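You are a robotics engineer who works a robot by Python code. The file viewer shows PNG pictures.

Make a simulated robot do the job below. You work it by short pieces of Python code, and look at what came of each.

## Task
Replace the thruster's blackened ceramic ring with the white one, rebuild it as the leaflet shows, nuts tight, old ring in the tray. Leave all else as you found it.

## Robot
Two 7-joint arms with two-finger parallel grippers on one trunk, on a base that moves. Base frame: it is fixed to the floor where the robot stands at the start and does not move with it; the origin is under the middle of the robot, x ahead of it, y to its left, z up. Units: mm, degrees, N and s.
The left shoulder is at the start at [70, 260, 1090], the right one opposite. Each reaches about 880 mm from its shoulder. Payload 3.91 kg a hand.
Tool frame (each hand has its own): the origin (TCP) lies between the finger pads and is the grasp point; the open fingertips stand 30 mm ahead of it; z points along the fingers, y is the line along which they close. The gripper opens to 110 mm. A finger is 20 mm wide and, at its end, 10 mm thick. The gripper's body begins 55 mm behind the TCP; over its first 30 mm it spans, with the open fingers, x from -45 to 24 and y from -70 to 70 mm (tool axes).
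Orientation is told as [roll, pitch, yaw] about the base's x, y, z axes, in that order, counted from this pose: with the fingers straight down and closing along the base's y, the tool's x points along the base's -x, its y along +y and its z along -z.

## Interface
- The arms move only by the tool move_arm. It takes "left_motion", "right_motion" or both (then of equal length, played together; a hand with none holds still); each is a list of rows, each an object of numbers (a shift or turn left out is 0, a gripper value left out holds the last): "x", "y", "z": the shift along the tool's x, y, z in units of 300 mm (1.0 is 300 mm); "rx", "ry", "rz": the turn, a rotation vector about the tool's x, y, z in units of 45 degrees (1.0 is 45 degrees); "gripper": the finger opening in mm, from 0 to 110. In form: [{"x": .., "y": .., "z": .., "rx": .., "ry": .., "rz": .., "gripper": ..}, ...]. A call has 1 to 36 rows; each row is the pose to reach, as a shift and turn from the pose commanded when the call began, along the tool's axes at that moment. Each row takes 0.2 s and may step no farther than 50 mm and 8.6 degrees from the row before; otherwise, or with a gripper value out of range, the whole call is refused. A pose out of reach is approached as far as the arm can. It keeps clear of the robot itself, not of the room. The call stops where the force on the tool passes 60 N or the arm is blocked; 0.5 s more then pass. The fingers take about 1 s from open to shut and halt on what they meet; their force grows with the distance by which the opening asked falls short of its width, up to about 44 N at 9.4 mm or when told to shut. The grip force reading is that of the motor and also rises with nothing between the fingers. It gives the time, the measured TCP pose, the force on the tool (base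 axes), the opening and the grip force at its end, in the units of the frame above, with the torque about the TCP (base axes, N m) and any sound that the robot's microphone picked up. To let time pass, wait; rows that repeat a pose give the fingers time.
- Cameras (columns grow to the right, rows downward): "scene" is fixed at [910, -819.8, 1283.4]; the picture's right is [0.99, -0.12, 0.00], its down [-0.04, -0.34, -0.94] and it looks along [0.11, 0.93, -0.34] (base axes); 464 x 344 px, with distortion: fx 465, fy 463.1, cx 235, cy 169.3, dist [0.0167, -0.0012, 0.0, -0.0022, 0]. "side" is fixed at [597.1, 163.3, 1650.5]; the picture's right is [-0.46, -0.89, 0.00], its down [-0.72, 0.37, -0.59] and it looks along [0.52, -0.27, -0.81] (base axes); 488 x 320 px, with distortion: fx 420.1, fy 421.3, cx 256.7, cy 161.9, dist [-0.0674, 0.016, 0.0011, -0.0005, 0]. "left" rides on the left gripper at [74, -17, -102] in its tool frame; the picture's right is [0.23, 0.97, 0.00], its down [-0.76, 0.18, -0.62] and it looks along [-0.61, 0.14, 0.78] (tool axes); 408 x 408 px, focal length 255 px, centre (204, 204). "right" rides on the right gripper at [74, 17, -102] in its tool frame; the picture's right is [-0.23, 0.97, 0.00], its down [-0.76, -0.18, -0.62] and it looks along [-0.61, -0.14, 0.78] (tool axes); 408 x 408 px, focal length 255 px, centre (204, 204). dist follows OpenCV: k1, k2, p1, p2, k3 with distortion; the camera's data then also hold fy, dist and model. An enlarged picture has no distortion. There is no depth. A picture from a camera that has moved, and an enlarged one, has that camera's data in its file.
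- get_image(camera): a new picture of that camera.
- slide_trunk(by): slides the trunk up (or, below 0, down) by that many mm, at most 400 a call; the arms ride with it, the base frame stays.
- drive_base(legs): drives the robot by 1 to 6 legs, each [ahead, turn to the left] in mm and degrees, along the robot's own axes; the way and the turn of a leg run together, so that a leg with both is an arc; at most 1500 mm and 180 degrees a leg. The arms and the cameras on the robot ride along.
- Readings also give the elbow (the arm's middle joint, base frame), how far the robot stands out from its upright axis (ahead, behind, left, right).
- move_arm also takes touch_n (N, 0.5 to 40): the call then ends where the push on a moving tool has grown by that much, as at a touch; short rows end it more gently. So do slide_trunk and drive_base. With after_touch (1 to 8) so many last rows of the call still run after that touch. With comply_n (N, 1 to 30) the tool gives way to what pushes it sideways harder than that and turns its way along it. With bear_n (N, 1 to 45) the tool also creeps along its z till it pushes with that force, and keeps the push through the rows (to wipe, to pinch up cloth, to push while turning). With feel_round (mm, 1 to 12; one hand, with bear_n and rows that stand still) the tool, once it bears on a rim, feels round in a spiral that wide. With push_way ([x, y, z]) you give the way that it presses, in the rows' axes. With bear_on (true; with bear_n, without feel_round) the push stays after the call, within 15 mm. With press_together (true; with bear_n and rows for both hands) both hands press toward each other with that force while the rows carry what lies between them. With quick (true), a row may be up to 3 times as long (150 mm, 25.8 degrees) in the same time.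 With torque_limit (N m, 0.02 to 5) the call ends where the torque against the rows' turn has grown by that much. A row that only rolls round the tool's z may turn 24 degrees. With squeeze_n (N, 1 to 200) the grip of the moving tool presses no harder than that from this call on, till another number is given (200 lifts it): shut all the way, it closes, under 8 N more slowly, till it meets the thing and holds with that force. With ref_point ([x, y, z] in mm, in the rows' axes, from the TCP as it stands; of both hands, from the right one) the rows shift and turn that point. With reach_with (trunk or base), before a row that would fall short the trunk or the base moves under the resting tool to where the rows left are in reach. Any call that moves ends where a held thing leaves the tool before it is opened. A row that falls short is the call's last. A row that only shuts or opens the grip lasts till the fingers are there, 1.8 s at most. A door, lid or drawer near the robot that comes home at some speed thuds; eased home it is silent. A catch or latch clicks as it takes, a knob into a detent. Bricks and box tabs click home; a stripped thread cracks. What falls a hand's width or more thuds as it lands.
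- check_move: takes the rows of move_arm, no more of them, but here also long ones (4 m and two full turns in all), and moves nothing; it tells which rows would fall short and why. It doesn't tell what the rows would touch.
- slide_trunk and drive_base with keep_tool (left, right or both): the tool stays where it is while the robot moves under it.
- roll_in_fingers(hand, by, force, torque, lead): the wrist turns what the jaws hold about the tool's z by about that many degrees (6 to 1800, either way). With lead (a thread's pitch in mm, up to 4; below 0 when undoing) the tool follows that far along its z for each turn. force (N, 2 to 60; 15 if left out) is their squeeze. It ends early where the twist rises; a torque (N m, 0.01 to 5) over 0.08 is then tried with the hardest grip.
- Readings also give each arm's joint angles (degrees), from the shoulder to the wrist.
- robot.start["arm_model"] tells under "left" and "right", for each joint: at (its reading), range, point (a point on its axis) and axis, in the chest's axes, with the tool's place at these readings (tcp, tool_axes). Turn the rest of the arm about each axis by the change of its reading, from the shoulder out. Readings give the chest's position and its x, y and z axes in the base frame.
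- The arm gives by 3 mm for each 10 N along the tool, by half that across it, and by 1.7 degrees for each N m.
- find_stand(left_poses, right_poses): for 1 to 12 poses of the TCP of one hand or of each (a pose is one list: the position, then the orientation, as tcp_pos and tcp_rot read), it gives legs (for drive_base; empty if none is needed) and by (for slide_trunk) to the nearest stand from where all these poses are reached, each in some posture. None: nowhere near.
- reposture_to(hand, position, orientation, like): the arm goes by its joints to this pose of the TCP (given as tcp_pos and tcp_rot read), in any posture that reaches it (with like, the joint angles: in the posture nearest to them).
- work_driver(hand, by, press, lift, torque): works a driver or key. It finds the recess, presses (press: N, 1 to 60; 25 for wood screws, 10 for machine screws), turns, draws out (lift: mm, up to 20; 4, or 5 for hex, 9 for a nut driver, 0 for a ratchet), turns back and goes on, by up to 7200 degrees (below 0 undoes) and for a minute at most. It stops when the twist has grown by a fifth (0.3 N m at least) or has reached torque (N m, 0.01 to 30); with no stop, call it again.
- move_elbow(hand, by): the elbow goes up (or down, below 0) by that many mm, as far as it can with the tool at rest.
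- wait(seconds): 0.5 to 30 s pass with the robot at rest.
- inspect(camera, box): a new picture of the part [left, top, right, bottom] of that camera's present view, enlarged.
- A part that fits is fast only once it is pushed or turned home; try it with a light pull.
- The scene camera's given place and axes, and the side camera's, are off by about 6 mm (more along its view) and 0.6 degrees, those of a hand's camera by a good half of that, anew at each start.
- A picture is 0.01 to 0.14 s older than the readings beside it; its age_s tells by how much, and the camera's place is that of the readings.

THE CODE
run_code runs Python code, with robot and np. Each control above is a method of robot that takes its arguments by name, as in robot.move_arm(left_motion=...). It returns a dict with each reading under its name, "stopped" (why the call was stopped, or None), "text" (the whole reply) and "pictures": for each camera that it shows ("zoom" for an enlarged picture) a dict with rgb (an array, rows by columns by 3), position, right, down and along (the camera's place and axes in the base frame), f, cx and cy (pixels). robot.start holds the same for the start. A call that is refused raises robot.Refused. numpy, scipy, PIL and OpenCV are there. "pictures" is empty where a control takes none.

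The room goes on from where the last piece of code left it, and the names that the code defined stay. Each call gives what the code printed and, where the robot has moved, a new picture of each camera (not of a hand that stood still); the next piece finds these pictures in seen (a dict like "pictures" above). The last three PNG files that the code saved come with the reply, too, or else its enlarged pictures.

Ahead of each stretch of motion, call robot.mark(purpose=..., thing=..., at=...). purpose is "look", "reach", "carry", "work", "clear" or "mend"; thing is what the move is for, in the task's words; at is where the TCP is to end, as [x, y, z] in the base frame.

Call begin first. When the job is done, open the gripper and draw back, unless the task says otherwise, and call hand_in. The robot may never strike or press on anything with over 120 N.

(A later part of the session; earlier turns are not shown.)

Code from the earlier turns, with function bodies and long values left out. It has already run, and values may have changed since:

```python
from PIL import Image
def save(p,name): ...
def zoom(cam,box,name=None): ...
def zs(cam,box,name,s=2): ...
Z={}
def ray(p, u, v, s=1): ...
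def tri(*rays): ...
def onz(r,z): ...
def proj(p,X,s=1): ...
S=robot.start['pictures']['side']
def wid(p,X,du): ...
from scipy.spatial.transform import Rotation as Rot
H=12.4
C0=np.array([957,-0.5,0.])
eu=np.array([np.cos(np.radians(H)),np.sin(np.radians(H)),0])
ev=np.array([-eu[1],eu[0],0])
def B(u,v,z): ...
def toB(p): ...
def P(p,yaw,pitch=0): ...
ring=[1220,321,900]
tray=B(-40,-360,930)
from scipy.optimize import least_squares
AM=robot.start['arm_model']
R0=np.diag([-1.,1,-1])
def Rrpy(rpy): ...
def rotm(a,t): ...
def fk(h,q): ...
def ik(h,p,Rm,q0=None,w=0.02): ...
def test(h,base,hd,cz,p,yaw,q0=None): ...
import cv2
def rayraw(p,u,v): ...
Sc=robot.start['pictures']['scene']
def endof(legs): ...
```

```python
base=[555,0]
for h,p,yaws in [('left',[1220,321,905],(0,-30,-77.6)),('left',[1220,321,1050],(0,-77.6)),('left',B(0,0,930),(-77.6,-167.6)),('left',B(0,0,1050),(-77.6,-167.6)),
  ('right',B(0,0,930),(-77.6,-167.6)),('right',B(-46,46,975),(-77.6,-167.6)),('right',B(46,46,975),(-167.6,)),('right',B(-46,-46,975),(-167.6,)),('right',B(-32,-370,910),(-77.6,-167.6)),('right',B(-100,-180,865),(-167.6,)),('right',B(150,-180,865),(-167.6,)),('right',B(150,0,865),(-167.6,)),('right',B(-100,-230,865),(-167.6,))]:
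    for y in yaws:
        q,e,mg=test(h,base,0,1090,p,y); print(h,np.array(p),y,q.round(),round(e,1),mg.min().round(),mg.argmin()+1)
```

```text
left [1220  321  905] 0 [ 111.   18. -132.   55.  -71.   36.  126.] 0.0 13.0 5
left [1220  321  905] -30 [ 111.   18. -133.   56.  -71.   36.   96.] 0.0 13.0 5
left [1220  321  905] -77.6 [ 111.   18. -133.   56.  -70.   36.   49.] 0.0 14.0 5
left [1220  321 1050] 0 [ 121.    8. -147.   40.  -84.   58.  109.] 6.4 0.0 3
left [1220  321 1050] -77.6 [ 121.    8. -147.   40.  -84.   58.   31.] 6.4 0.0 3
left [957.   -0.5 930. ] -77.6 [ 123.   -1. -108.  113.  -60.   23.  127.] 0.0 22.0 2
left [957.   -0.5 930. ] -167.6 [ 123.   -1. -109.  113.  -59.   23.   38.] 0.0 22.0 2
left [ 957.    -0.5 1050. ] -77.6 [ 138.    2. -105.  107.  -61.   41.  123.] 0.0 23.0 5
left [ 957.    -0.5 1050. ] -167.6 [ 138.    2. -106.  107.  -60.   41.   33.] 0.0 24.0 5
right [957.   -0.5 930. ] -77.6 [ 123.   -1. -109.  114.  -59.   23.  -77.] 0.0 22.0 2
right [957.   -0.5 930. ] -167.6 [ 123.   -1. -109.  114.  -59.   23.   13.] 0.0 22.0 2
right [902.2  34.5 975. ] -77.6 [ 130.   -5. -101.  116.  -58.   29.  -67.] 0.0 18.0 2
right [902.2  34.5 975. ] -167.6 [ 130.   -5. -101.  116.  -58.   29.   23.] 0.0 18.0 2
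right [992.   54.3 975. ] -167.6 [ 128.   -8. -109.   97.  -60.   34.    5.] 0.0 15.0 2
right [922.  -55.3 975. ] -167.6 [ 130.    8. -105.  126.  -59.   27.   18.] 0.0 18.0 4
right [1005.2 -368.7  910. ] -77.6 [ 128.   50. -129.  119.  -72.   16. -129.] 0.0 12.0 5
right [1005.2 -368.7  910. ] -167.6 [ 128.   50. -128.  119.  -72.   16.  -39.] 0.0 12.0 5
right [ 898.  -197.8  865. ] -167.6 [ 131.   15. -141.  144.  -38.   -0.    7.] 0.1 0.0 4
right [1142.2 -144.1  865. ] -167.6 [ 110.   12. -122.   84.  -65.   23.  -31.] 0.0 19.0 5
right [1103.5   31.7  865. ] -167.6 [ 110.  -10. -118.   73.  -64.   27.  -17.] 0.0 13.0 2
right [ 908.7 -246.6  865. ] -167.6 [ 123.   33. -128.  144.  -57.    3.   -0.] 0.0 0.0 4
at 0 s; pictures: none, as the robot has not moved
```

```python
robot.mark(purpose='reach',thing='thruster',at=[906,-162,1063])
r=robot.drive_base(legs=[[555,0]]);print(r['text'])
```

```text
time: 3.5
left_tcp_pos: [1109.5, 288.6, 1044.7]
left_tcp_rot: [0.0, 0.0, 1.3]
left_ft_force: [0.0, 0.1, -0.6]
left_torque: [-0.01, 0.01, 0.04]
left_width: 110.1
left_grip_force: 0.1
left_joint angles: [128.5, 23.9, -120.4, 81.2, -83.6, 36.2, 139.8]
left_elbow: [891.8, 399.7, 1301.7]
right_tcp_pos: [896.4, -147.7, 1061.9]
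right_tcp_rot: [0.1, 0.0, 1.3]
right_ft_force: [0.3, 0.6, -0.2]
right_torque: [-0.01, 0.0, 0.0]
right_width: 110.0
right_grip_force: 0.0
right_joint angles: [132.4, 28.4, -88.4, 132.9, -78.0, 41.7, -160.4]
right_elbow: [879.7, -399.0, 1323.5]
trunk travel left (down, up): [-600.0, 340.0]
robot x, y, heading: [541.1, 3.7, 1.5]
stands out: [628.0, 284.0, 472.0, 474.0]
chest position: [542.4, 7.6, 1090.2]
chest axes: [[0.9997, 0.0245, -0.0008], [-0.0245, 0.9997, -0.0001], [0.0008, 0.0001, 1.0]]
at 4 s; pictures: scene, right, left, side
```

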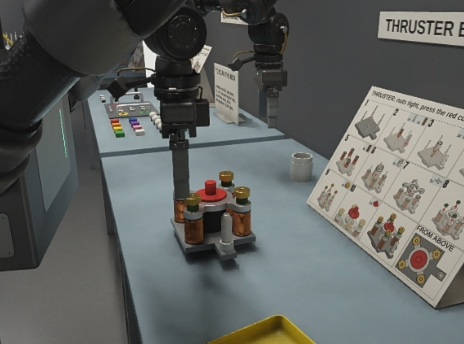

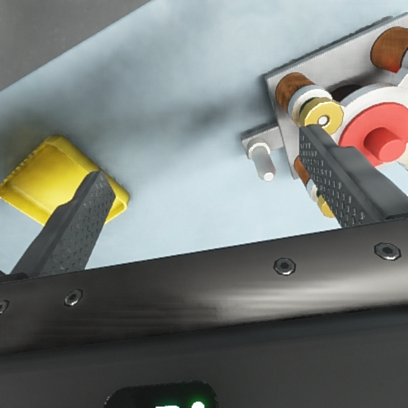

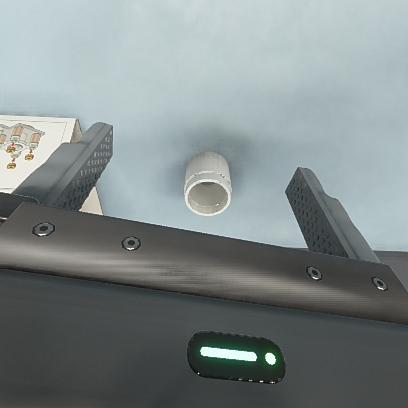

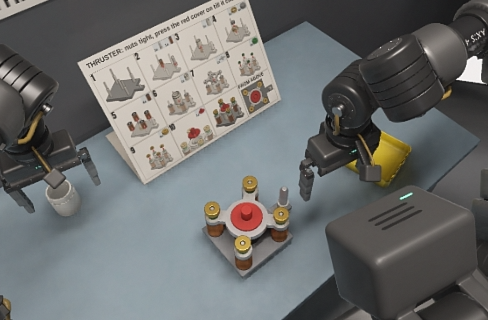

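```python
last=r
Z['r0']=zs('right',[230,70,408,200],'a.png');Z['l0']=zs('left',[160,135,260,235],'b.png');Z['r0f']=zs('right',[0,100,160,260],'c.png')
np.set_printoptions(precision=4,suppress=True,linewidth=200)
for k in ('r0','l0'): print(k,Z[k]['rgb'].shape,{a:v for a,v in Z[k].items() if a!='rgb'})
print(repr(r['right_tcp_pos']),r['right_tcp_rot'])
np.set_printoptions(precision=1,suppress=True,linewidth=200)
for k,X in dict(D=[921.5,-55.4,959],knob=[957,-.9,963.1],cath=[977.5,-95.7,939.5]).items(): print(k,proj(Z['r0'],X,2))
print(proj(Z['l0'],[1219.9,321.1,899.8],2))
```

```text
r0 (408, 408, 3) {'position': array([ 821.9, -132.7, 1162.8]), 'right': array([0.2045, 0.9788, 0.0032]), 'down': array([ 0.7655, -0.1621,  0.6228]), 'along': array([ 0.6101, -0.125 , -0.7824]), 'f': 585.5, 'cx': -59.6, 'cy': 362.2, 'age_s': 0.027}
l0 (408, 408, 3) {'position': array([1034.3,  270.5, 1146.2]), 'right': array([-0.2495,  0.9684,  0.0018]), 'down': array([0.7576, 0.1941, 0.6233]), 'along': array([ 0.6032,  0.1568, -0.782 ]), 'f': 1042.1, 'cx': 179.5, 'cy': 281.5, 'age_s': 0.026}
[896.4, -147.7, 1061.9] [0.1, 0.0, 1.3]
D [411.7 373.3]
knob [703.4 501.9]
cath [178.8 610.2]
[374.5 542.5]
at 4 s; pictures: a.png, b.png, c.png
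```

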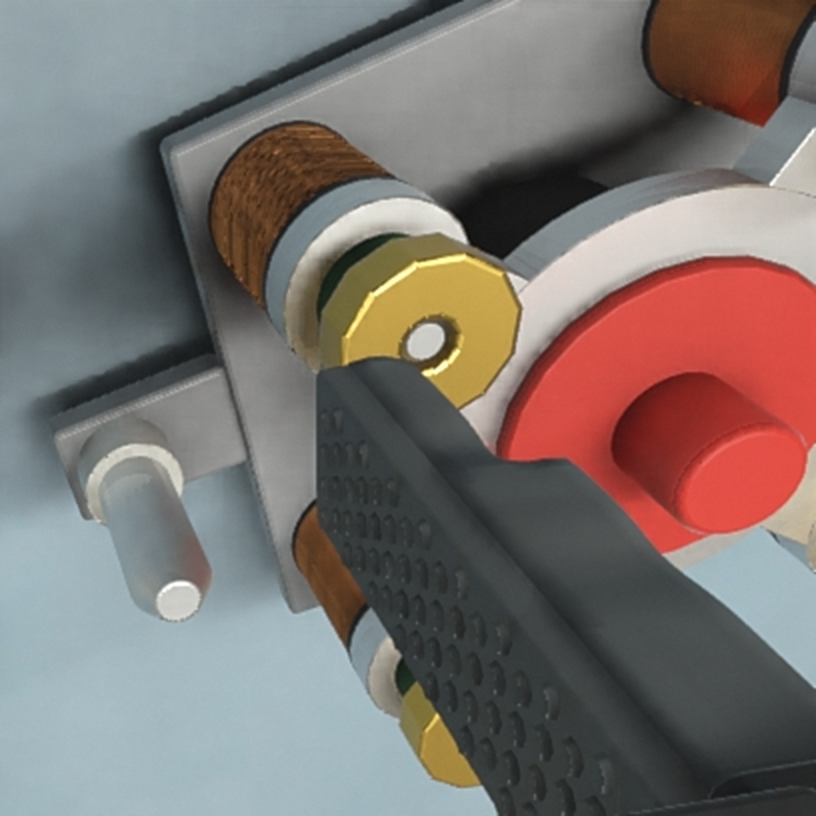

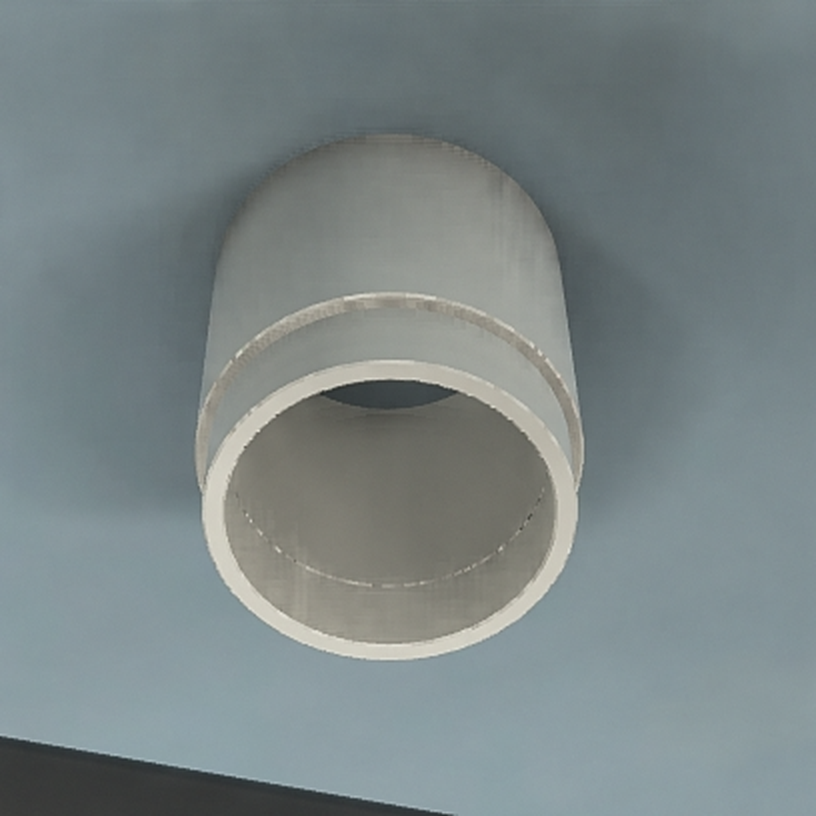

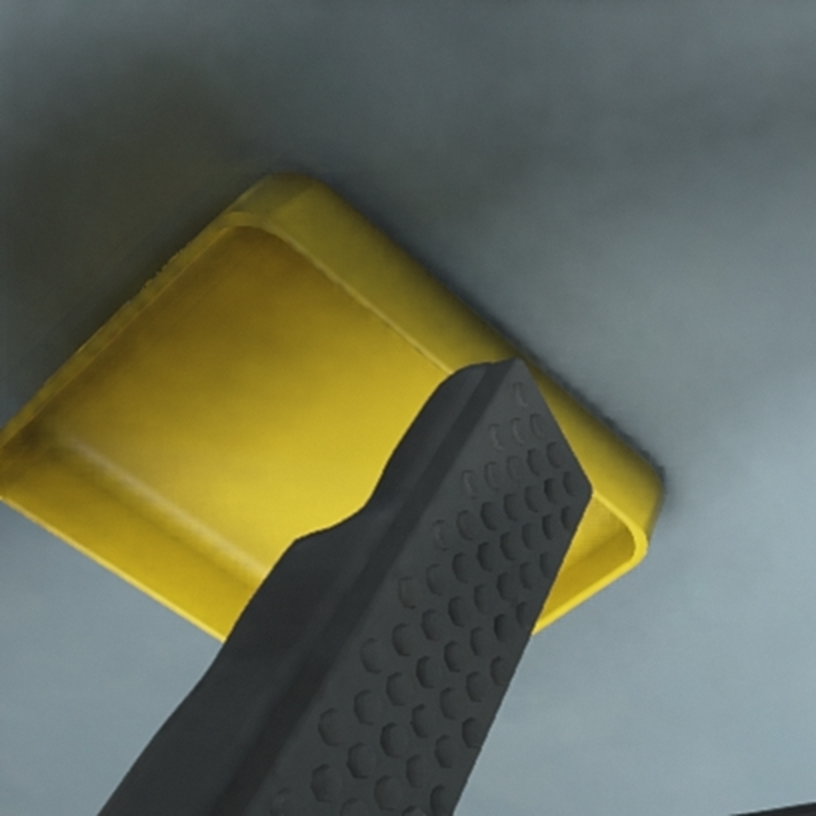

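```python
cmd={}
def meas(h,r=None):
    r=r or last
    return np.array(r[h+'_tcp_pos'],float),Rrpy(r[h+'_tcp_rot'])
def sync(h): cmd[h]=meas(h)
sync('left');sync('right')
grip={'left':110,'right':110}
def row(h,p,Rm,g=None):
    p0,Rc=cmd[h];d=Rc.T@(np.array(p)-p0)/300;rv=np.degrees(Rot.from_matrix(Rc.T@Rm).as_rotvec())/45
    o=dict(x=d[0],y=d[1],z=d[2],rx=rv[0],ry=rv[1],rz=rv[2])
    if g is not None:o['gripper']=g
    return {k:float(v) for k,v in o.items()}
def curve(pts,rad):
    pts=[np.array(p,float) for p in pts]
    q=[pts[0]]
    for p in pts[1:]:
        if np.linalg.norm(p-q[-1])>1e-6:q.append(p)
    pts=q
    if len(pts)==1: return np.array([pts[0],pts[0]+1e-6])
    out=[pts[0]]
    for i in range(1,len(pts)-1):
        a,b,c=pts[i-1],pts[i],pts[i+1];la=np.linalg.norm(a-b);lc=np.linalg.norm(c-b)
        ra=min(rad,la*(0.5 if i>1 else 1));rc=min(rad,lc*(0.5 if i<len(pts)-2 else 1))
        s=b+(a-b)/la*ra;e=b+(c-b)/lc*rc
        for t in np.linspace(0,1,12): out.append((1-t)**2*s+2*t*(1-t)*b+t*t*e)
    out.append(pts[-1]);return np.array(out)
def plan(h,pts,Rm=None,g=None,v=36,rad=25,n=None,gwin=(0,1),rwin=(0,1),acc=12):
    p0,Rc=cmd[h];Rm=Rc if Rm is None else Rm
    cv=curve([p0]+list(pts),rad);s=np.r_[0,np.cumsum(np.linalg.norm(np.diff(cv,axis=0),axis=1))];L=s[-1]
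    rv=Rot.from_matrix(Rc.T@Rm).as_rotvec();ang=np.degrees(np.linalg.norm(rv))/(rwin[1]-rwin[0])
    def prof(n):
        k=np.arange(n)+0.5;ramp=max(1,min(v/acc,n/2));w=np.minimum(1,np.minimum(k,n-k)/ramp);return np.cumsum(w)/w.sum()
    if n is None:
        n=1
        while True:
            f=prof(n);d=np.diff(np.r_[0,f])
            if d.max()*L<=v and d.max()*ang<=8.2 and d[0]*L<=acc*0.75: break
            n+=1
    f=prof(n);rows=[];g0=grip[h]
    for t in f:
        p=np.array([np.interp(t*L,s,cv[:,i]) for i in range(3)])
        tr=np.clip((t-rwin[0])/(rwin[1]-rwin[0]),0,1)
        gg=None
        if g is not None and t>=gwin[0]: gg=g
        rows.append(row(h,p,Rc@Rot.from_rotvec(rv*tr).as_matrix(),gg))
    return rows,(cv[-1].copy(),Rm)
def brief(h,r):
    p,Rm=meas(h,r)
    print(f"t{r['time']} {h} pos{p} rot{r[h+'_tcp_rot']} err{p-cmd[h][0]} F{r[h+'_ft_force']} T{r[h+'_torque']} w{r[h+'_width']} gf{r[h+'_grip_force']} stop={r['stopped']}")
    ex=[l for l in r['text'].split('\n') if not l.startswith(('left_','right_','time','trunk travel','robot x','stands out','chest'))]
    if ex: print('   ',ex)
def run(h,rows,end,g=None,**kw):
    global last
    r=getattr(robot,'move_arm')(**{h+'_motion':rows},**kw);last=r
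    if g is not None: grip[h]=g
    if r['stopped'] or kw.get('bear_n') or kw.get('comply_n'): sync(h)
    else: cmd[h]=end
    brief(h,r);return r
def go(h,pts,Rm=None,g=None,kw={},**k):
    rows,end=plan(h,pts,Rm,g,**k);return run(h,rows,end,g,**kw)
def setgrip(h,g,**kw):
    return run(h,[dict(gripper=float(g))],cmd[h],g,**kw)
YW=H-180;RW=Rrpy([0,0,YW])
rows,end=plan('right',[[957,-3,1025]],RW,50)
print(len(rows),robot.check_move(right_motion=rows)['text'])
robot.mark(purpose='reach',thing='red cover',at=[957,-3,1025])
r=run('right',rows,end,50);print(r['right_joint angles'])
Z['r1']=zs('right',[60,20,340,280],'a.png')
```

```text
24 every row is in reach
t8.7 right pos[ 956.5   -2.7 1026.5] rot[-0.2, 0.2, -167.8] err[-0.5  0.3  1.5] F[0.2, -0.1, 0.3] T[0.01, 0.0, 0.04] w49.7 gf0.1 stop=None
    ["right joints allow a turn about the tool's z of: [160.0, -180.0]"]
[129.6, 5.0, -100.1, 109.0, -69.6, 34.9, 6.1]
at 9 s; pictures: scene, right, side, a.png
```

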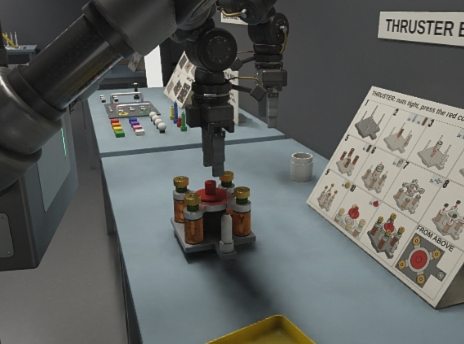

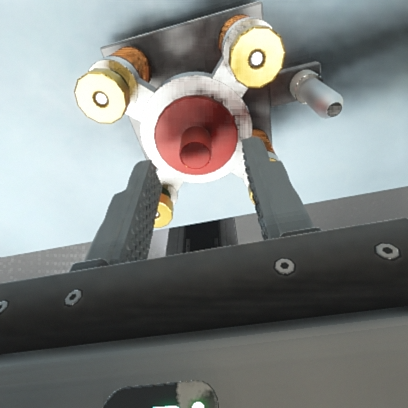

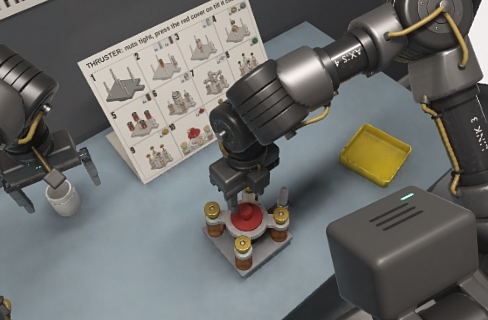

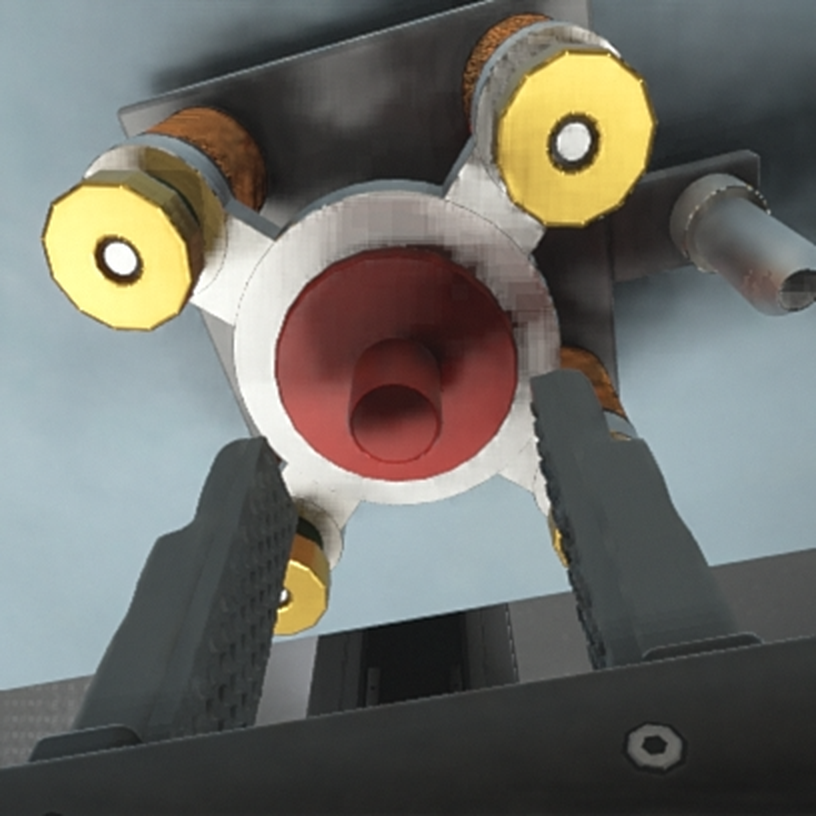

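```python
POSE={'r0':('right',np.array([896.4,-147.7,1061.9]),Rrpy([0.1,0,1.3]),110),'l0':('left',np.array([1109.5,288.6,1044.7]),Rrpy([0,0,1.3]),110)}
POSE['r0f']=POSE['r0'];POSE['r1']=('right',*meas('right'),49.7)
Z['sc1']=zs('scene',[170,140,260,220],'a.png');Z['si1']=zs('side',[200,175,300,255],'b.png');Z['si1l']=zs('side',[5,150,115,225],'c.png')
def tp(k,x,y,z): return POSE[k][1]+POSE[k][2]@np.array([x,y,z])
for x in (10,-10):
  for s in (1,-1):
    print(x,s,'r1',proj(Z['r1'],tp('r1',x,s*24.85,30),2),'sc',proj(Z['sc1'],tp('r1',x,s*24.85,30),2),proj(Z['sc1'],tp('r1',x,s*34.85,30),2),'si',proj(Z['si1'],tp('r1',x,s*24.85,30),2),'r0',proj(Z['r0' if s>0 else 'r0f'],tp('r0',x,s*55,30),2),'sil',proj(Z['si1l'],tp('l0',x,s*55,30),2))
```

```text
10 1 r1 [533.9 380.4] sc [490.3 257. ] [504.2 272.5] si [516.7 107. ] r0 [324.7 384.7] sil [271.2 511.9]
10 -1 r1 [284.1 433.6] sc [425.  184.2] [412.6 170.4] si [345.7 225.7] r0 [562.1 359.8] sil [797.7 296.6]
-10 1 r1 [546.9 469.4] sc [398.5 267.8] [411.6 283.6] si [572.5 164.2] r0 [324.2 533. ] sil [251.8 438.6]
-10 -1 r1 [315.5 514.7] sc [337.4 194. ] [325.8 180. ] si [400.8 285.9] r0 [633.7 493.9] sil [772.  229.2]
at 9 s; pictures: a.png, b.png, c.png
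```

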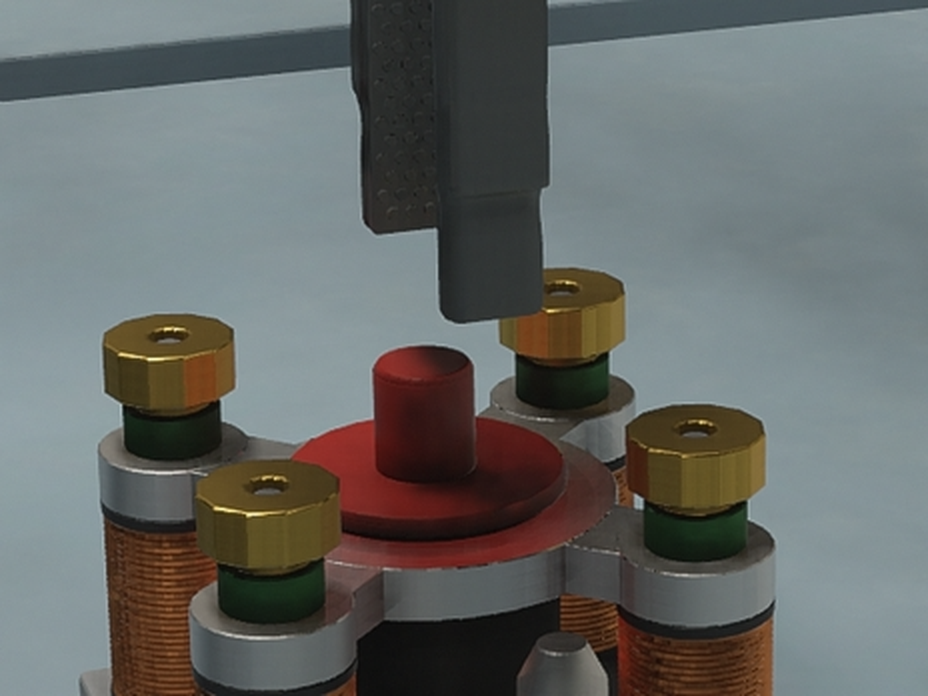

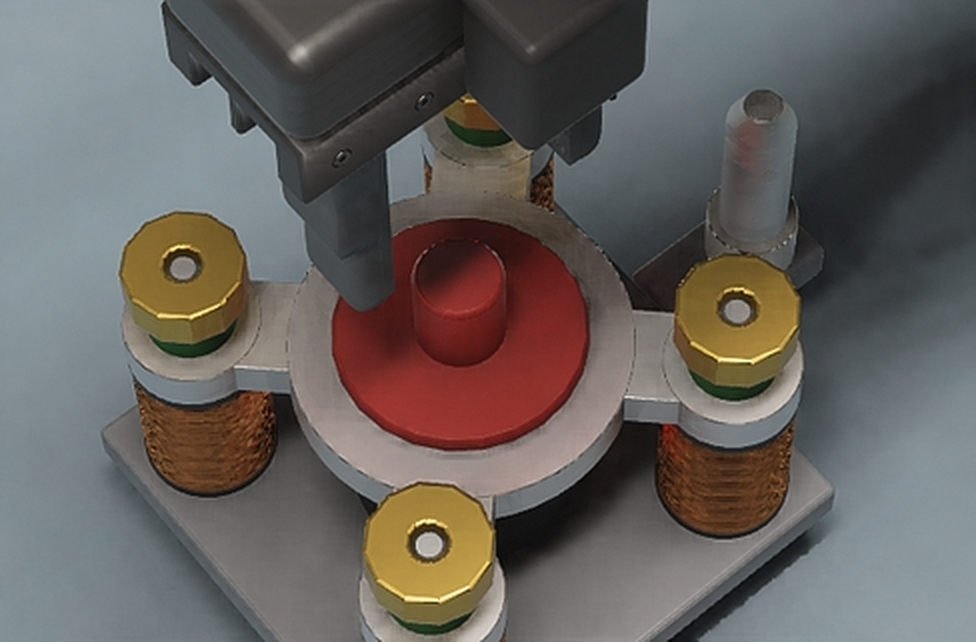

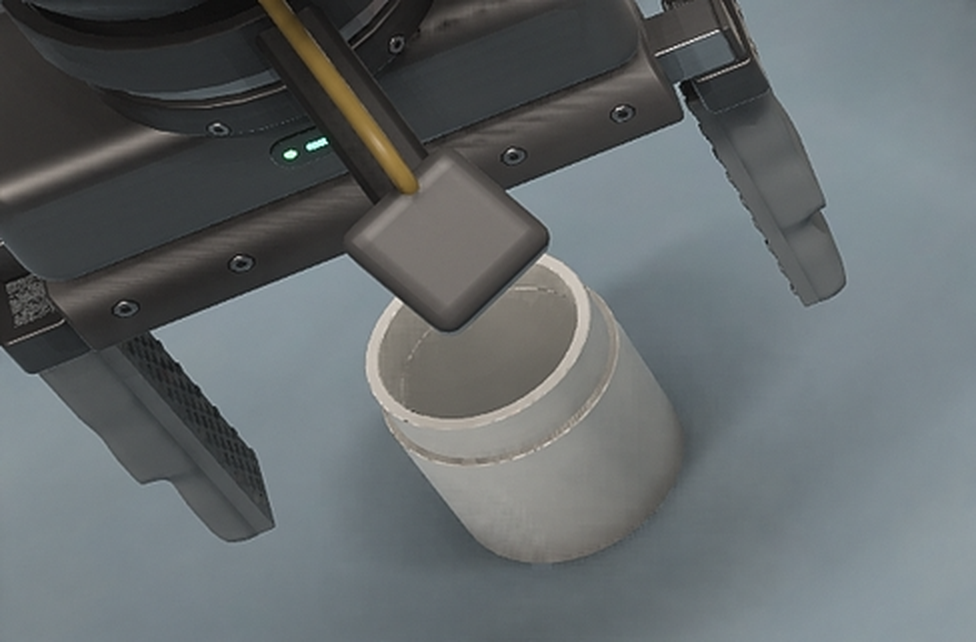

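```python
CAMOF={}
def camname(k):
    if k in POSE and k[0] in 'rl': return POSE[k][0]
    return 'scene' if k.startswith('sc') else 'side'
OBS=[] # (pic, pointspec, u, v, sigma_px)
def ob(k,pt,u,v,s=2.): OBS.append((k,pt,u,v,s))
for n,(k2,(u,v)) in dict(A=('nA(+x,-y)',(0,0)),B=('nB(+x,+y)',(0,0)),C=('nC(-x,+y)',(0,0)),D=('nD(-x,-y)',(0,0))).items(): pass
for n,u,v in [('sA',486,71),('sB',266,223),('sC',444,425),('sD',668,255),('knob',467,230),('cath',687,107),('cD',741,387),('cC',443,617)]: ob('side_t',n,u,v,3 if n[0]=='c' else 1.5)
for n,u,v in [('sB',182,266),('sC',429,544),('sD',736,311),('knob',460,277),('cath',763,105)]: ob('si1',n,u,v,1.5)
for n,u,v in [('nA',637,158),('nB',536,51),('nC',243,88),('nD',317,201),('knob',433,109),('cath',535,318),('cD',274,542),('cC',177,343)]: ob('scene_t',n,u,v,3 if n[0]=='c' else 1.5)
for n,u,v in [('nA',695,428),('nB',561,287),('nC',169,335),('nD',268,485),('knob',423,363),('cath',563,643)]: ob('sc1',n,u,v,2)
ob('side_r','ring',417,263);ob('scene_r','ring',459,219);ob('l0','ring',390,508)
for n,u,v in [('sD',426,340),('knob',741,478),('cath',177,599),('cD',168,150)]: ob('r0',n,u,v,4 if n=='cD' else 1.5)
for n,u,v in [('sB',120,258),('sA',573,142),('knob',395,423),('cath',797,291),('sC',282,596)]: ob('r1',n,u,v,1.5)
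ob('sc1',('r1',-1,1,8),440,323,5);ob('sc1',('r1',1,1,8),543,313,5);ob('sc1',('r1',-1,-1,0),369,236,4)
ob('si1',('r1',-1,-1,0),395,293,4)
ob('si1l',('l0',1,-1,0),808,307,4);ob('si1l',('l0',1,1,0),275,526,4);ob('si1l',('l0',-1,1,0),257,457,4)
ob('r0',('r0',1,1,0),318,371,4);ob('r0',('r0',-1,1,0),317,512,4);ob('r0f',('r0',1,-1,0),518,357,4);ob('r0f',('r0',-1,-1,0),592,491,4)
ob('r1',('r1',1,1,0),531,378,3);ob('r1',('r1',1,-1,0),264,436,3);ob('r1',('r1',-1,-1,0),298,517,3)
Z['l0a']=zs('left',[40,100,140,200],'a.png');Z['l0b']=zs('left',[265,145,365,245],'b.png');POSE['l0a']=POSE['l0b']=POSE['l0']
```

```text
at 9 s; pictures: a.png, b.png
```

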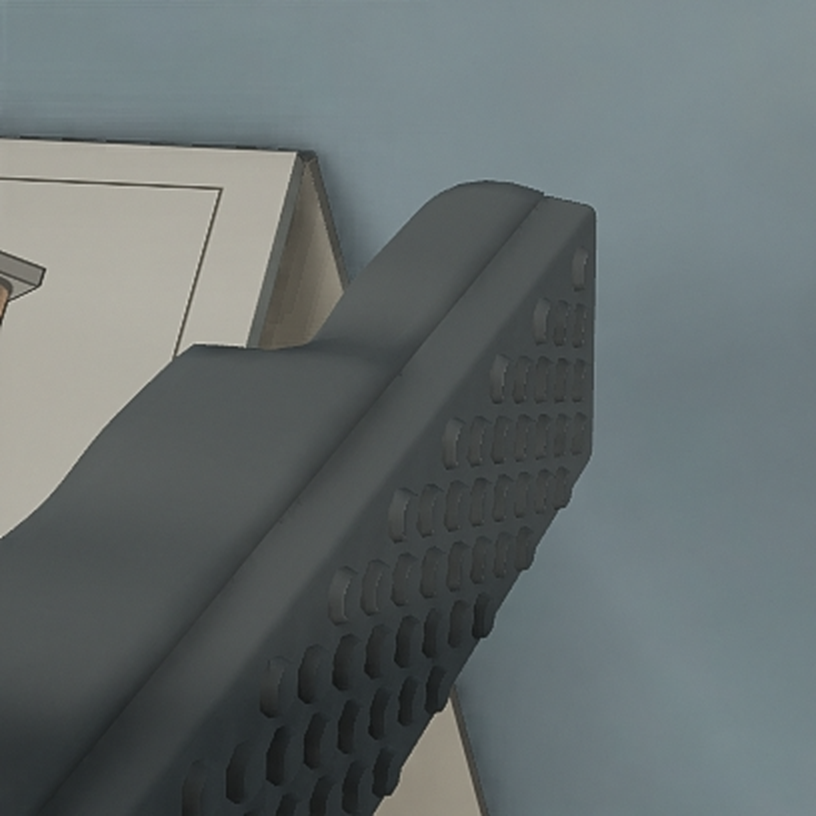

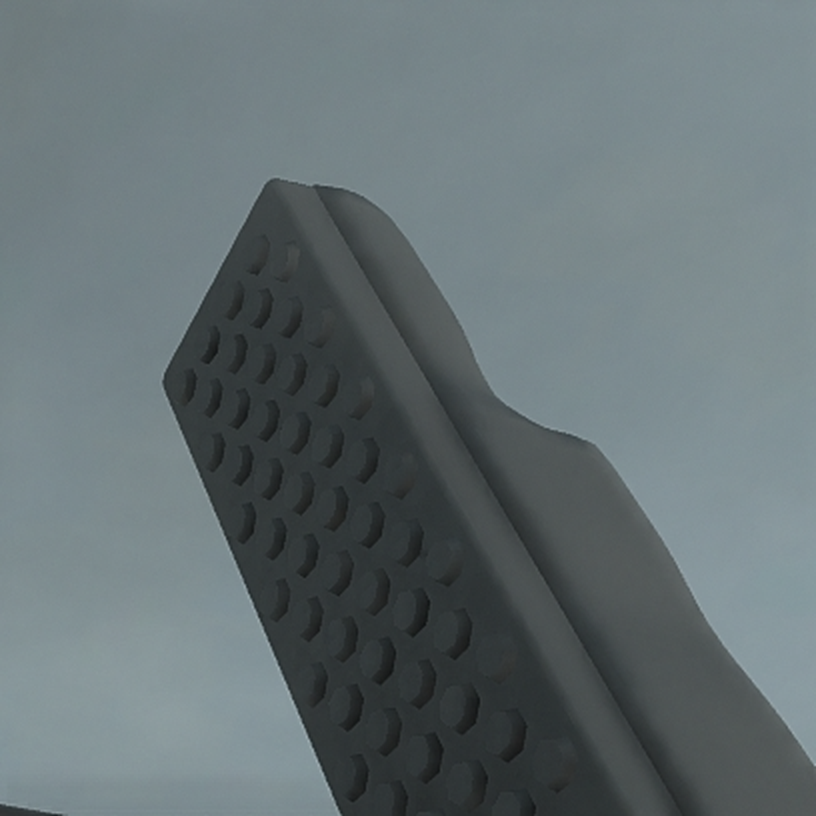

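```python
ob('l0a',('l0',1,-1,0),596,205,5);ob('l0a',('l0',-1,-1,0),592,460,5);ob('l0b',('l0',1,1,0),270,177,5);ob('l0b',('l0',-1,1,0),161,381,5)
ob('l0a','leaf',299,152,8); Z['side0']=zoom('side',[120,160,170,200]); Z['scene0']=zoom('scene',[290,185,340,225])
OBS.pop()
PAR=dict(cx=(957,20),cy=(0,20),yaw=(12.4,3),a=(46,3),zs=(958,20),dn=(1,2),zk=(963,20),kx=(0,.3),ky=(0,.3),cu=(0,1),cv=(-97,5),zc=(940,20),hp=(66,5),zp=(868,20),rx=(1220,20),ry=(321,20),rz=(900,20),fw=(10,.3),fy=(0,.6))
for c,(sp,sr) in dict(scene=(5,.5),side=(5,.5),right=(2.5,.3),left=(2.5,.3)).items():
    for i in range(3): PAR[f'{c}t{i}']=(0,sp);PAR[f'{c}r{i}']=(0,sr)
SG=dict(A=(1,-1),B=(1,1),C=(-1,1),D=(-1,-1))
def posekey(k): return [kk for kk in POSE if POSE[kk] is POSE[k]][0]
def TH(x,u,v,z):
    c,s=np.cos(np.radians(x['yaw'])),np.sin(np.radians(x['yaw']));return np.array([x['cx']+c*u-s*v,x['cy']+s*u+c*v,z])
def truepose(x,k):
    k=posekey(k);h,p,Rm,w=POSE[k]
    if k+'p0' not in x: return p,Rm,np.eye(3)
    dR=Rot.from_rotvec(np.radians([x[f'{k}w{i}'] for i in range(3)])).as_matrix()
    return p+np.array([x[f'{k}p{i}'] for i in range(3)]),dR@Rm,dR
def point(x,pt):
    if callable(pt): return pt(x)
    if isinstance(pt,tuple):
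        k,sx,sy,e=pt;p,Rm,_=truepose(x,k);return p+Rm@np.array([sx*x['fw'],sy*(POSE[k][3]/2+e+x['fy']),30])
    if pt[0] in 'sn' and pt[1] in SG: s=SG[pt[1]];return TH(x,s[0]*x['a'],s[1]*x['a'],x['zs']+(x['dn'] if pt[0]=='n' else 0))
    if pt=='knob': return TH(x,x['kx'],x['ky'],x['zk'])
    if pt=='cath': return TH(x,x['cu'],x['cv'],x['zc'])
    if pt=='ring': return np.array([x['rx'],x['ry'],x['rz']])
    if pt[0]=='c': s=SG[pt[1]];return TH(x,s[0]*x['hp'],s[1]*x['hp'],x['zp'])
def camfix(x,k,p=None):
    p=p or Z[k];c=camname(k);A=np.array([p['right'],p['down'],p['along']]).T
    pos=np.array(p['position'])+A@np.array([x[f'{c}t{i}'] for i in range(3)])
    A=A@Rot.from_rotvec(np.radians([x[f'{c}r{i}'] for i in range(3)])).as_matrix()
    if c in ('left','right'):
        pp,_,dR=truepose(x,k);pos=pp+dR@(pos-POSE[k][1]);A=dR@A
    return dict(position=pos,right=A[:,0],down=A[:,1],along=A[:,2],f=p['f'],cx=p['cx'],cy=p['cy'],rgb=p['rgb'])
EXTRA=[]
def fit(show=True):
    global X
    par=dict(PAR)
    used={posekey(o[0]) for o in OBS if o[0] in POSE}|{posekey(o[1][0]) for o in OBS if isinstance(o[1],tuple)}
    for k in used:
        for i in range(3): par[f'{k}p{i}']=(0,.4);par[f'{k}w{i}']=(0,.08)
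    ks=list(par);m=np.array([par[k][0] for k in ks],float);sd=np.array([par[k][1] for k in ks],float)
    def f(v):
        x=dict(zip(ks,m+v*sd));cams={k:camfix(x,k) for k in {o[0] for o in OBS}}
        return np.r_[np.concatenate([(proj(cams[k],point(x,pt),2)-[u,vv])/s for k,pt,u,vv,s in OBS]),[e(x) for e in EXTRA],v]
    s=least_squares(f,np.zeros(len(ks)),loss='soft_l1',f_scale=2);X=dict(zip(ks,m+s.x*sd));e=np.sqrt(np.diag(np.linalg.inv(s.jac.T@s.jac)))*sd
    print({k:(round(float(X[k]),2),round(float(ee),2)) for k,ee in zip(ks,e) if k in PAR})
    if show:
        for o,rr in zip(OBS,s.fun[:2*len(OBS)].reshape(-1,2)):
            if np.abs(rr).max()>1.5: print(o,rr*o[4])
fit()
```

```text
{'cx': (949.85, 0.36), 'cy': (0.07, 0.35), 'yaw': (12.11, 0.13), 'a': (46.09, 0.12), 'zs': (967.98, 0.62), 'dn': (1.46, 0.46), 'zk': (973.35, 0.61), 'kx': (-0.11, 0.17), 'ky': (-0.08, 0.18), 'cu': (-0.16, 0.28), 'cv': (-97.16, 0.33), 'zc': (949.49, 0.7), 'hp': (66.43, 0.43), 'zp': (879.5, 1.04), 'rx': (1210.75, 1.22), 'ry': (318.25, 0.76), 'rz': (911.57, 1.4), 'fw': (9.84, 0.14), 'fy': (0.96, 0.24), 'scenet0': (-7.34, 2.2), 'scener0': (0.25, 0.15), 'scenet1': (-4.66, 2.41), 'scener1': (-0.1, 0.14), 'scenet2': (3.03, 2.79), 'scener2': (0.42, 0.16), 'sidet0': (-0.5, 2.5), 'sider0': (-0.13, 0.2), 'sidet1': (-3.25, 2.86), 'sider1': (0.19, 0.17), 'sidet2': (-7.66, 1.6), 'sider2': (0.27, 0.09), 'rightt0': (1.77, 0.65), 'rightr0': (0.04, 0.21), 'rightt1': (0.48, 0.6), 'rightr1': (0.28, 0.2), 'rightt2': (2.87, 0.62), 'rightr2': (0.45, 0.14), 'leftt0': (-2.69, 0.77), 'leftr0': (-0.08, 0.22), 'leftt1': (4.47, 0.69), 'leftr1': (0.02, 0.23), 'leftt2': (-4.38, 0.84), 'leftr2': (-0.35, 0.18)}
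('r1', 'sC', 282, 596, 1.5) [-5.9 -2.4]
('sc1', ('r1', -1, 1, 8), 440, 323, 5) [12.2  0.8]
('sc1', ('r1', -1, -1, 0), 369, 236, 4) [ 6.2 -2.6]
('r0', ('r0', -1, 1, 0), 317, 512, 4) [1.4 8.5]
('r1', ('r1', 1, 1, 0), 531, 378, 3) [-4.3 -4.6]
at 9 s; pictures: 050_zoom.png, 051_zoom.png
```

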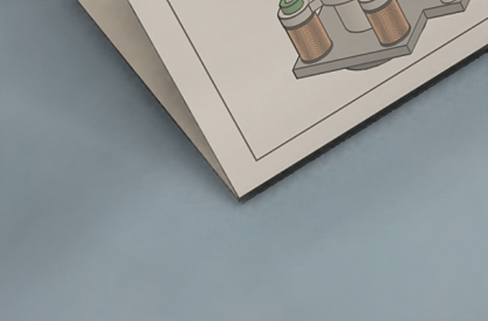

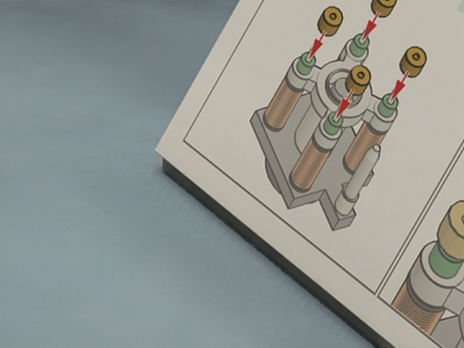

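```python
from PIL import ImageDraw
def T(u,v,z): return TH(X,u,v,z)
def ST(n,z): return T(SG[n][0]*X['a'],SG[n][1]*X['a'],z)
def edgez(k,c,Rr,u,v):
    # height at which the pixel's ray meets a vertical cylinder (near side)
    o,d=ray(camfix(X,k),u,v,2);oc=o[:2]-np.array(c[:2]);a=d[:2]@d[:2];b=oc@d[:2];cc=oc@oc-Rr**2
    t=(-b-np.sqrt(max(0,b*b-a*cc)))/a;return round(float(o[2]+t*d[2]),1)
def overlay(k,circs,name,s=2,pts=[]):
    p=camfix(X,k);im=Image.fromarray(p['rgb'].astype(np.uint8));im=im.resize((im.width*s,im.height*s),Image.LANCZOS);d=ImageDraw.Draw(im)
    for c,Rr in circs:
        for t in np.linspace(0,2*np.pi,60,endpoint=False):
            q=proj(p,np.array(c)+Rr*np.array([np.cos(t),np.sin(t),0]),s);d.ellipse([q[0]-.8,q[1]-.8,q[0]+.8,q[1]+.8],fill=(0,255,255))
        q=proj(p,c,s);d.ellipse([q[0]-1.5,q[1]-1.5,q[0]+1.5,q[1]+1.5],fill=(255,0,255))
    for c in pts:
        q=proj(p,c,s);d.ellipse([q[0]-2,q[1]-2,q[0]+2,q[1]+2],fill=(0,255,0))
    im.save(name)
D=ST('D',0);A_=ST('A',0)
print('nut top/bot',edgez('sc1',D,14.7,270,513),edgez('sc1',D,14.7,270,568),'spacer top/bot',edgez('sc1',D,11,272,578),edgez('sc1',D,11,272,622),'lug top/bot',edgez('sc1',D,17,274,643),edgez('sc1',D,17,274,688))
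print('cover top/bot',edgez('sc1',T(0,0,0),31,430,520),edgez('sc1',T(0,0,0),31,430,539),'knob bot',edgez('sc1',T(0,0,0),11,426,481),'spider',edgez('sc1',T(0,0,0),41.5,440,569),edgez('sc1',T(0,0,0),41.5,440,619))
print('coil bot',edgez('scene_t',D,16.5,328,517),'ring bot',edgez('scene_t',T(0,0,0),29.4,440,439))
Rg=point(X,'ring');print('white',edgez('scene_r',Rg,27.6,458,263),edgez('scene_r',Rg,29.4,455,342),edgez('scene_r',Rg,29.4,447,588),edgez('l0',Rg,29.4,390,133),edgez('l0',Rg,29.4,390,292))
overlay('sc1',[(ST(n,969.4),15) for n in 'ABCD']+[(T(0,0,973.3),11),(T(0,0,949),31),(T(0,0,944),41.5)],'a.png')
overlay('r1',[(ST(n,969.4),15) for n in 'ABCD']+[(T(0,0,973.3),11),(T(0,0,949),31),(T(0,0,944),41.5)],'b.png')
overlay('l0',[(Rg,27.6),(Rg,24.3),([*Rg[:2],849],29.4)],'c.png')
```

```text
nut top/bot 969.7 957.7 spacer top/bot 953.9 944.1 lug top/bot 942.2 932.2
cover top/bot 949.8 945.4 knob bot 950.4 spider 943.1 931.6
coil bot 881.8 ring bot 882.1
white 912.0 897.1 848.2 852.1 900.2
at 9 s; pictures: a.png, b.png, c.png
```

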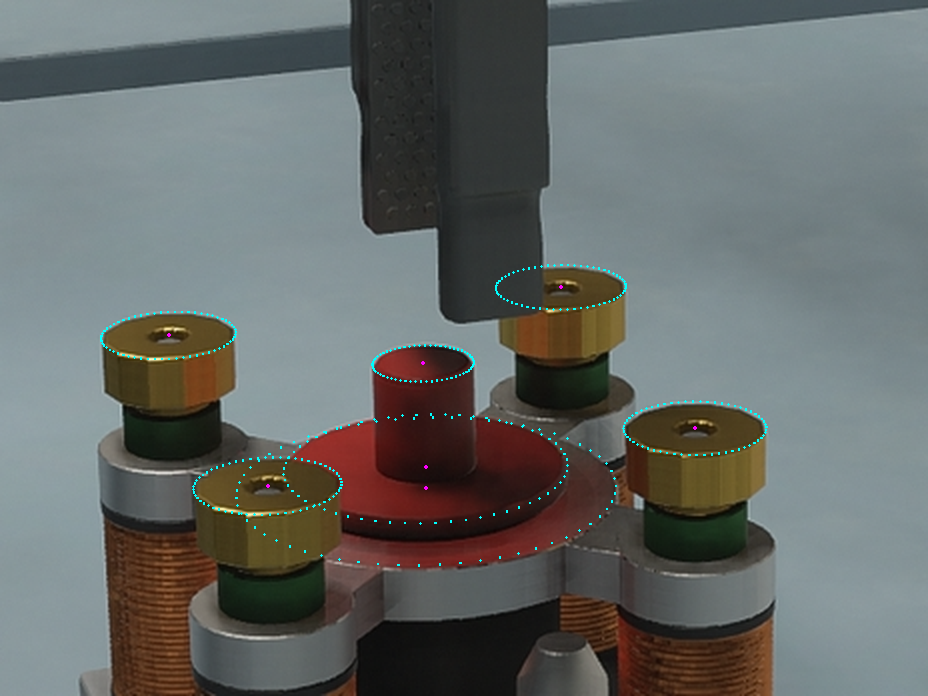

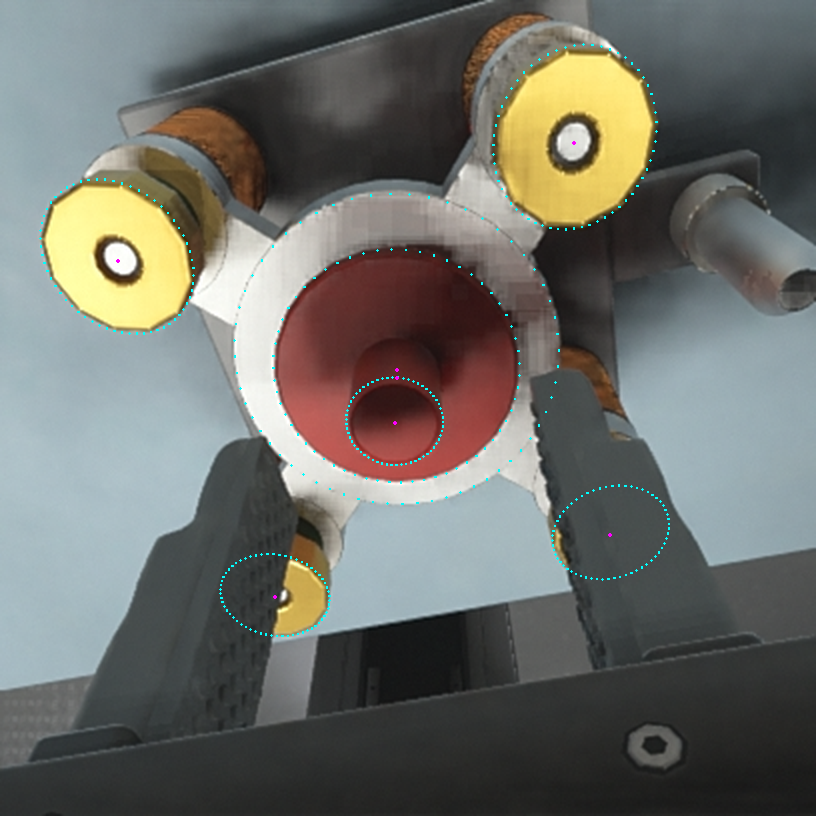

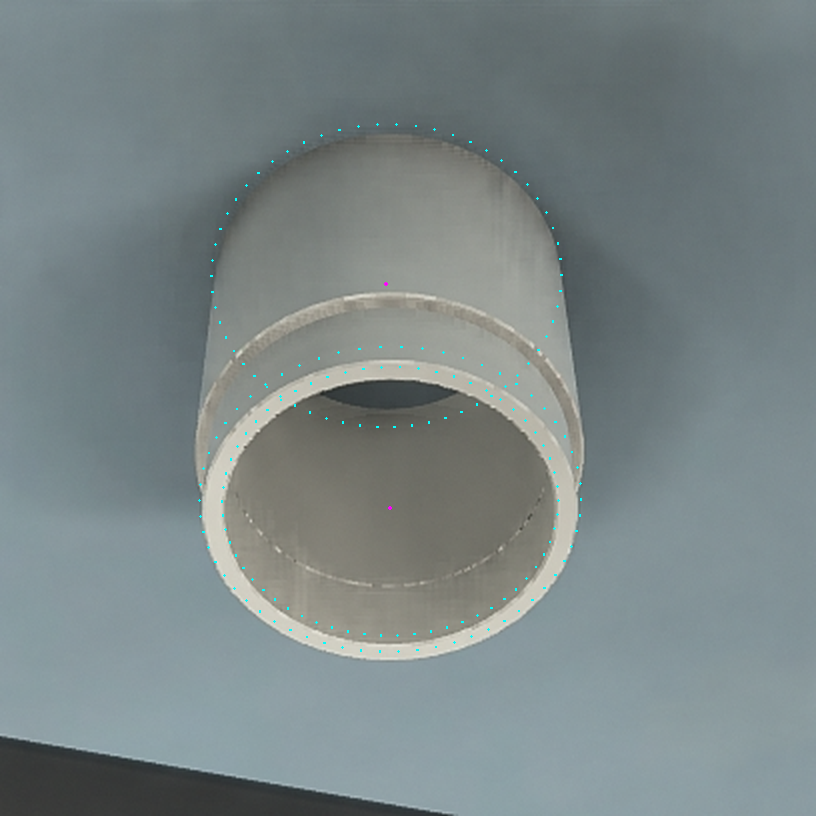

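```python
def blend(h,k=.5):
    p,Rm=meas(h);p0,Rc=cmd[h]
    cmd[h]=(p0+k*(p-p0),Rot.from_rotvec(k*Rot.from_matrix(Rm@Rc.T).as_rotvec()).as_matrix()@Rc)
YW=X['yaw']-180;RW=Rrpy([0,0,YW])
blend('right',.7)
robot.mark(purpose='reach',thing='red cover',at=list(T(0,0,983.5)))
go('right',[T(0,0,1005),T(0,0,983.5)],RW,g=36,v=16,acc=8)
r=setgrip('right',0)
Z['r2']=zs('right',[60,20,340,280],'a.png');POSE['r2']=('right',*meas('right'),r['right_width'])
zs('scene',[170,140,260,220],'b.png')
```

```text
t10.2 right pos[950.7   0.1 982.3] rot[0.3, 0.1, -167.8] err[ 0.9  0.  -1.2] F[0.4, -0.4, -0.1] T[0.0, 0.01, 0.01] w35.5 gf0.0 stop=None
    ["right joints allow a turn about the tool's z of: [160.0, -190.0]"]
t11.0 right pos[951.    0.2 982.3] rot[0.5, 0.0, -168.0] err[ 1.2  0.1 -1.2] F[0.6, -2.6, -0.7] T[-0.03, 0.02, -0.03] w20.3 gf43.6 stop=None
    ["right joints allow a turn about the tool's z of: [160.0, -190.0]"]
at 11 s; pictures: scene, right, side, a.png, b.png
```

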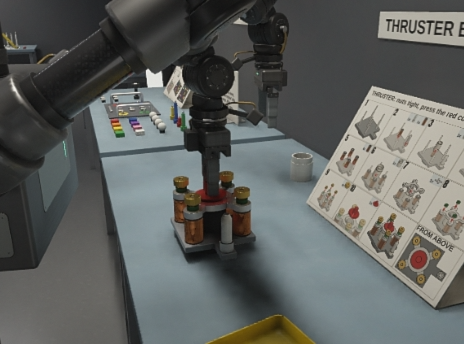

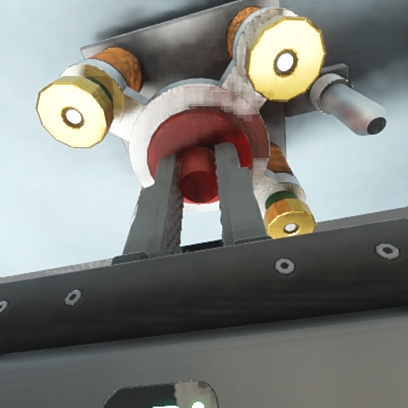

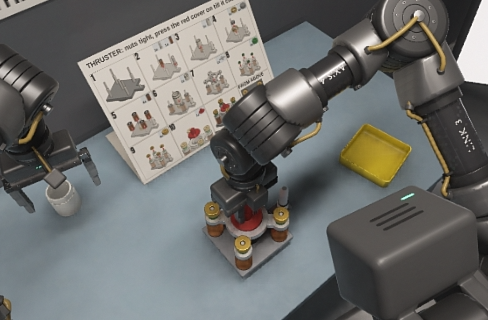

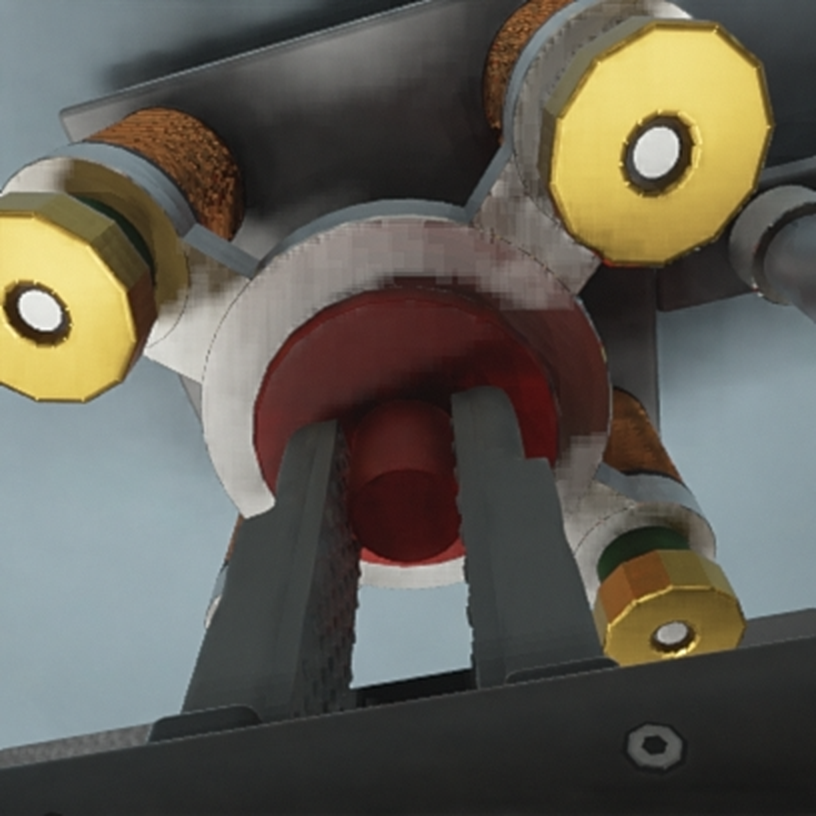

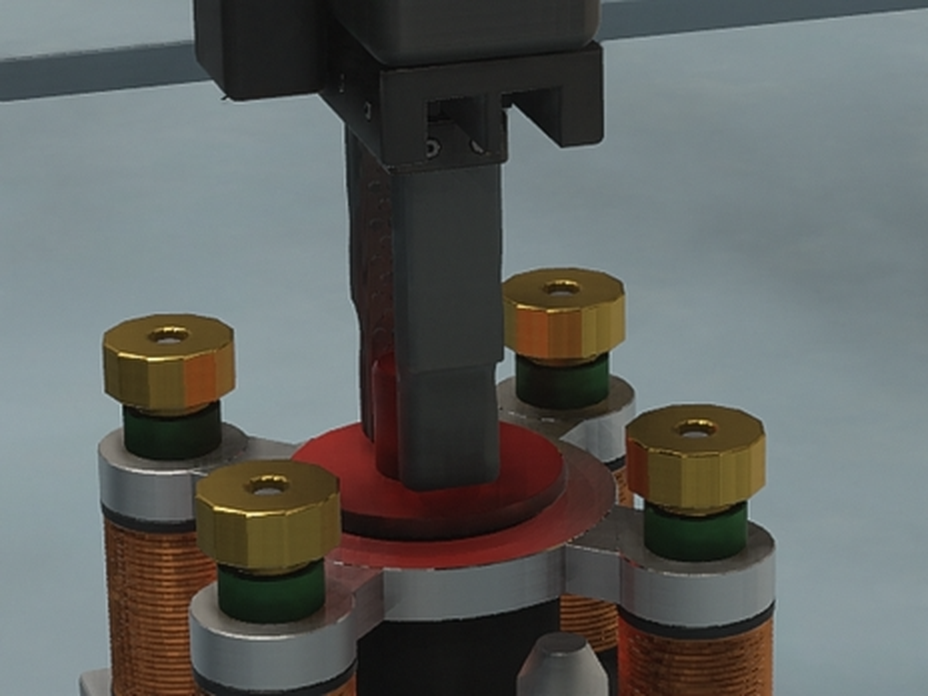

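```python
for n,u,v in [('sB',39,310),('sA',657,152),('sD',672,633),('knob',406,515)]: ob('r2',n,u,v,1.5)
LOG={}
LOG['cover_pick']=(cmd['right'][0].copy(),meas('right')[0])
robot.mark(purpose='work',thing='red cover',at=list(T(0,0,1025)))
c=cmd['right'][0]
rows=[row('right',c+[0,0,dz],cmd['right'][1]) for dz in (1.5,3.5,6,9,12,16,22,30,38,42)]
r=run('right',rows,(c+[0,0,42],cmd['right'][1]))
zs('scene',[170,140,260,220],'b.png')
```

```text
t13.4 right pos[ 949.3    0.6 1025.8] rot[0.3, 0.0, -167.9] err[-0.5  0.5  0.3] F[-0.3, -0.8, 0.0] T[0.01, 0.0, 0.01] w20.3 gf43.3 stop=None
    ["right joints allow a turn about the tool's z of: [160.0, -190.0]", 'heard: pop']
at 13 s; pictures: scene, right, side, b.png
```

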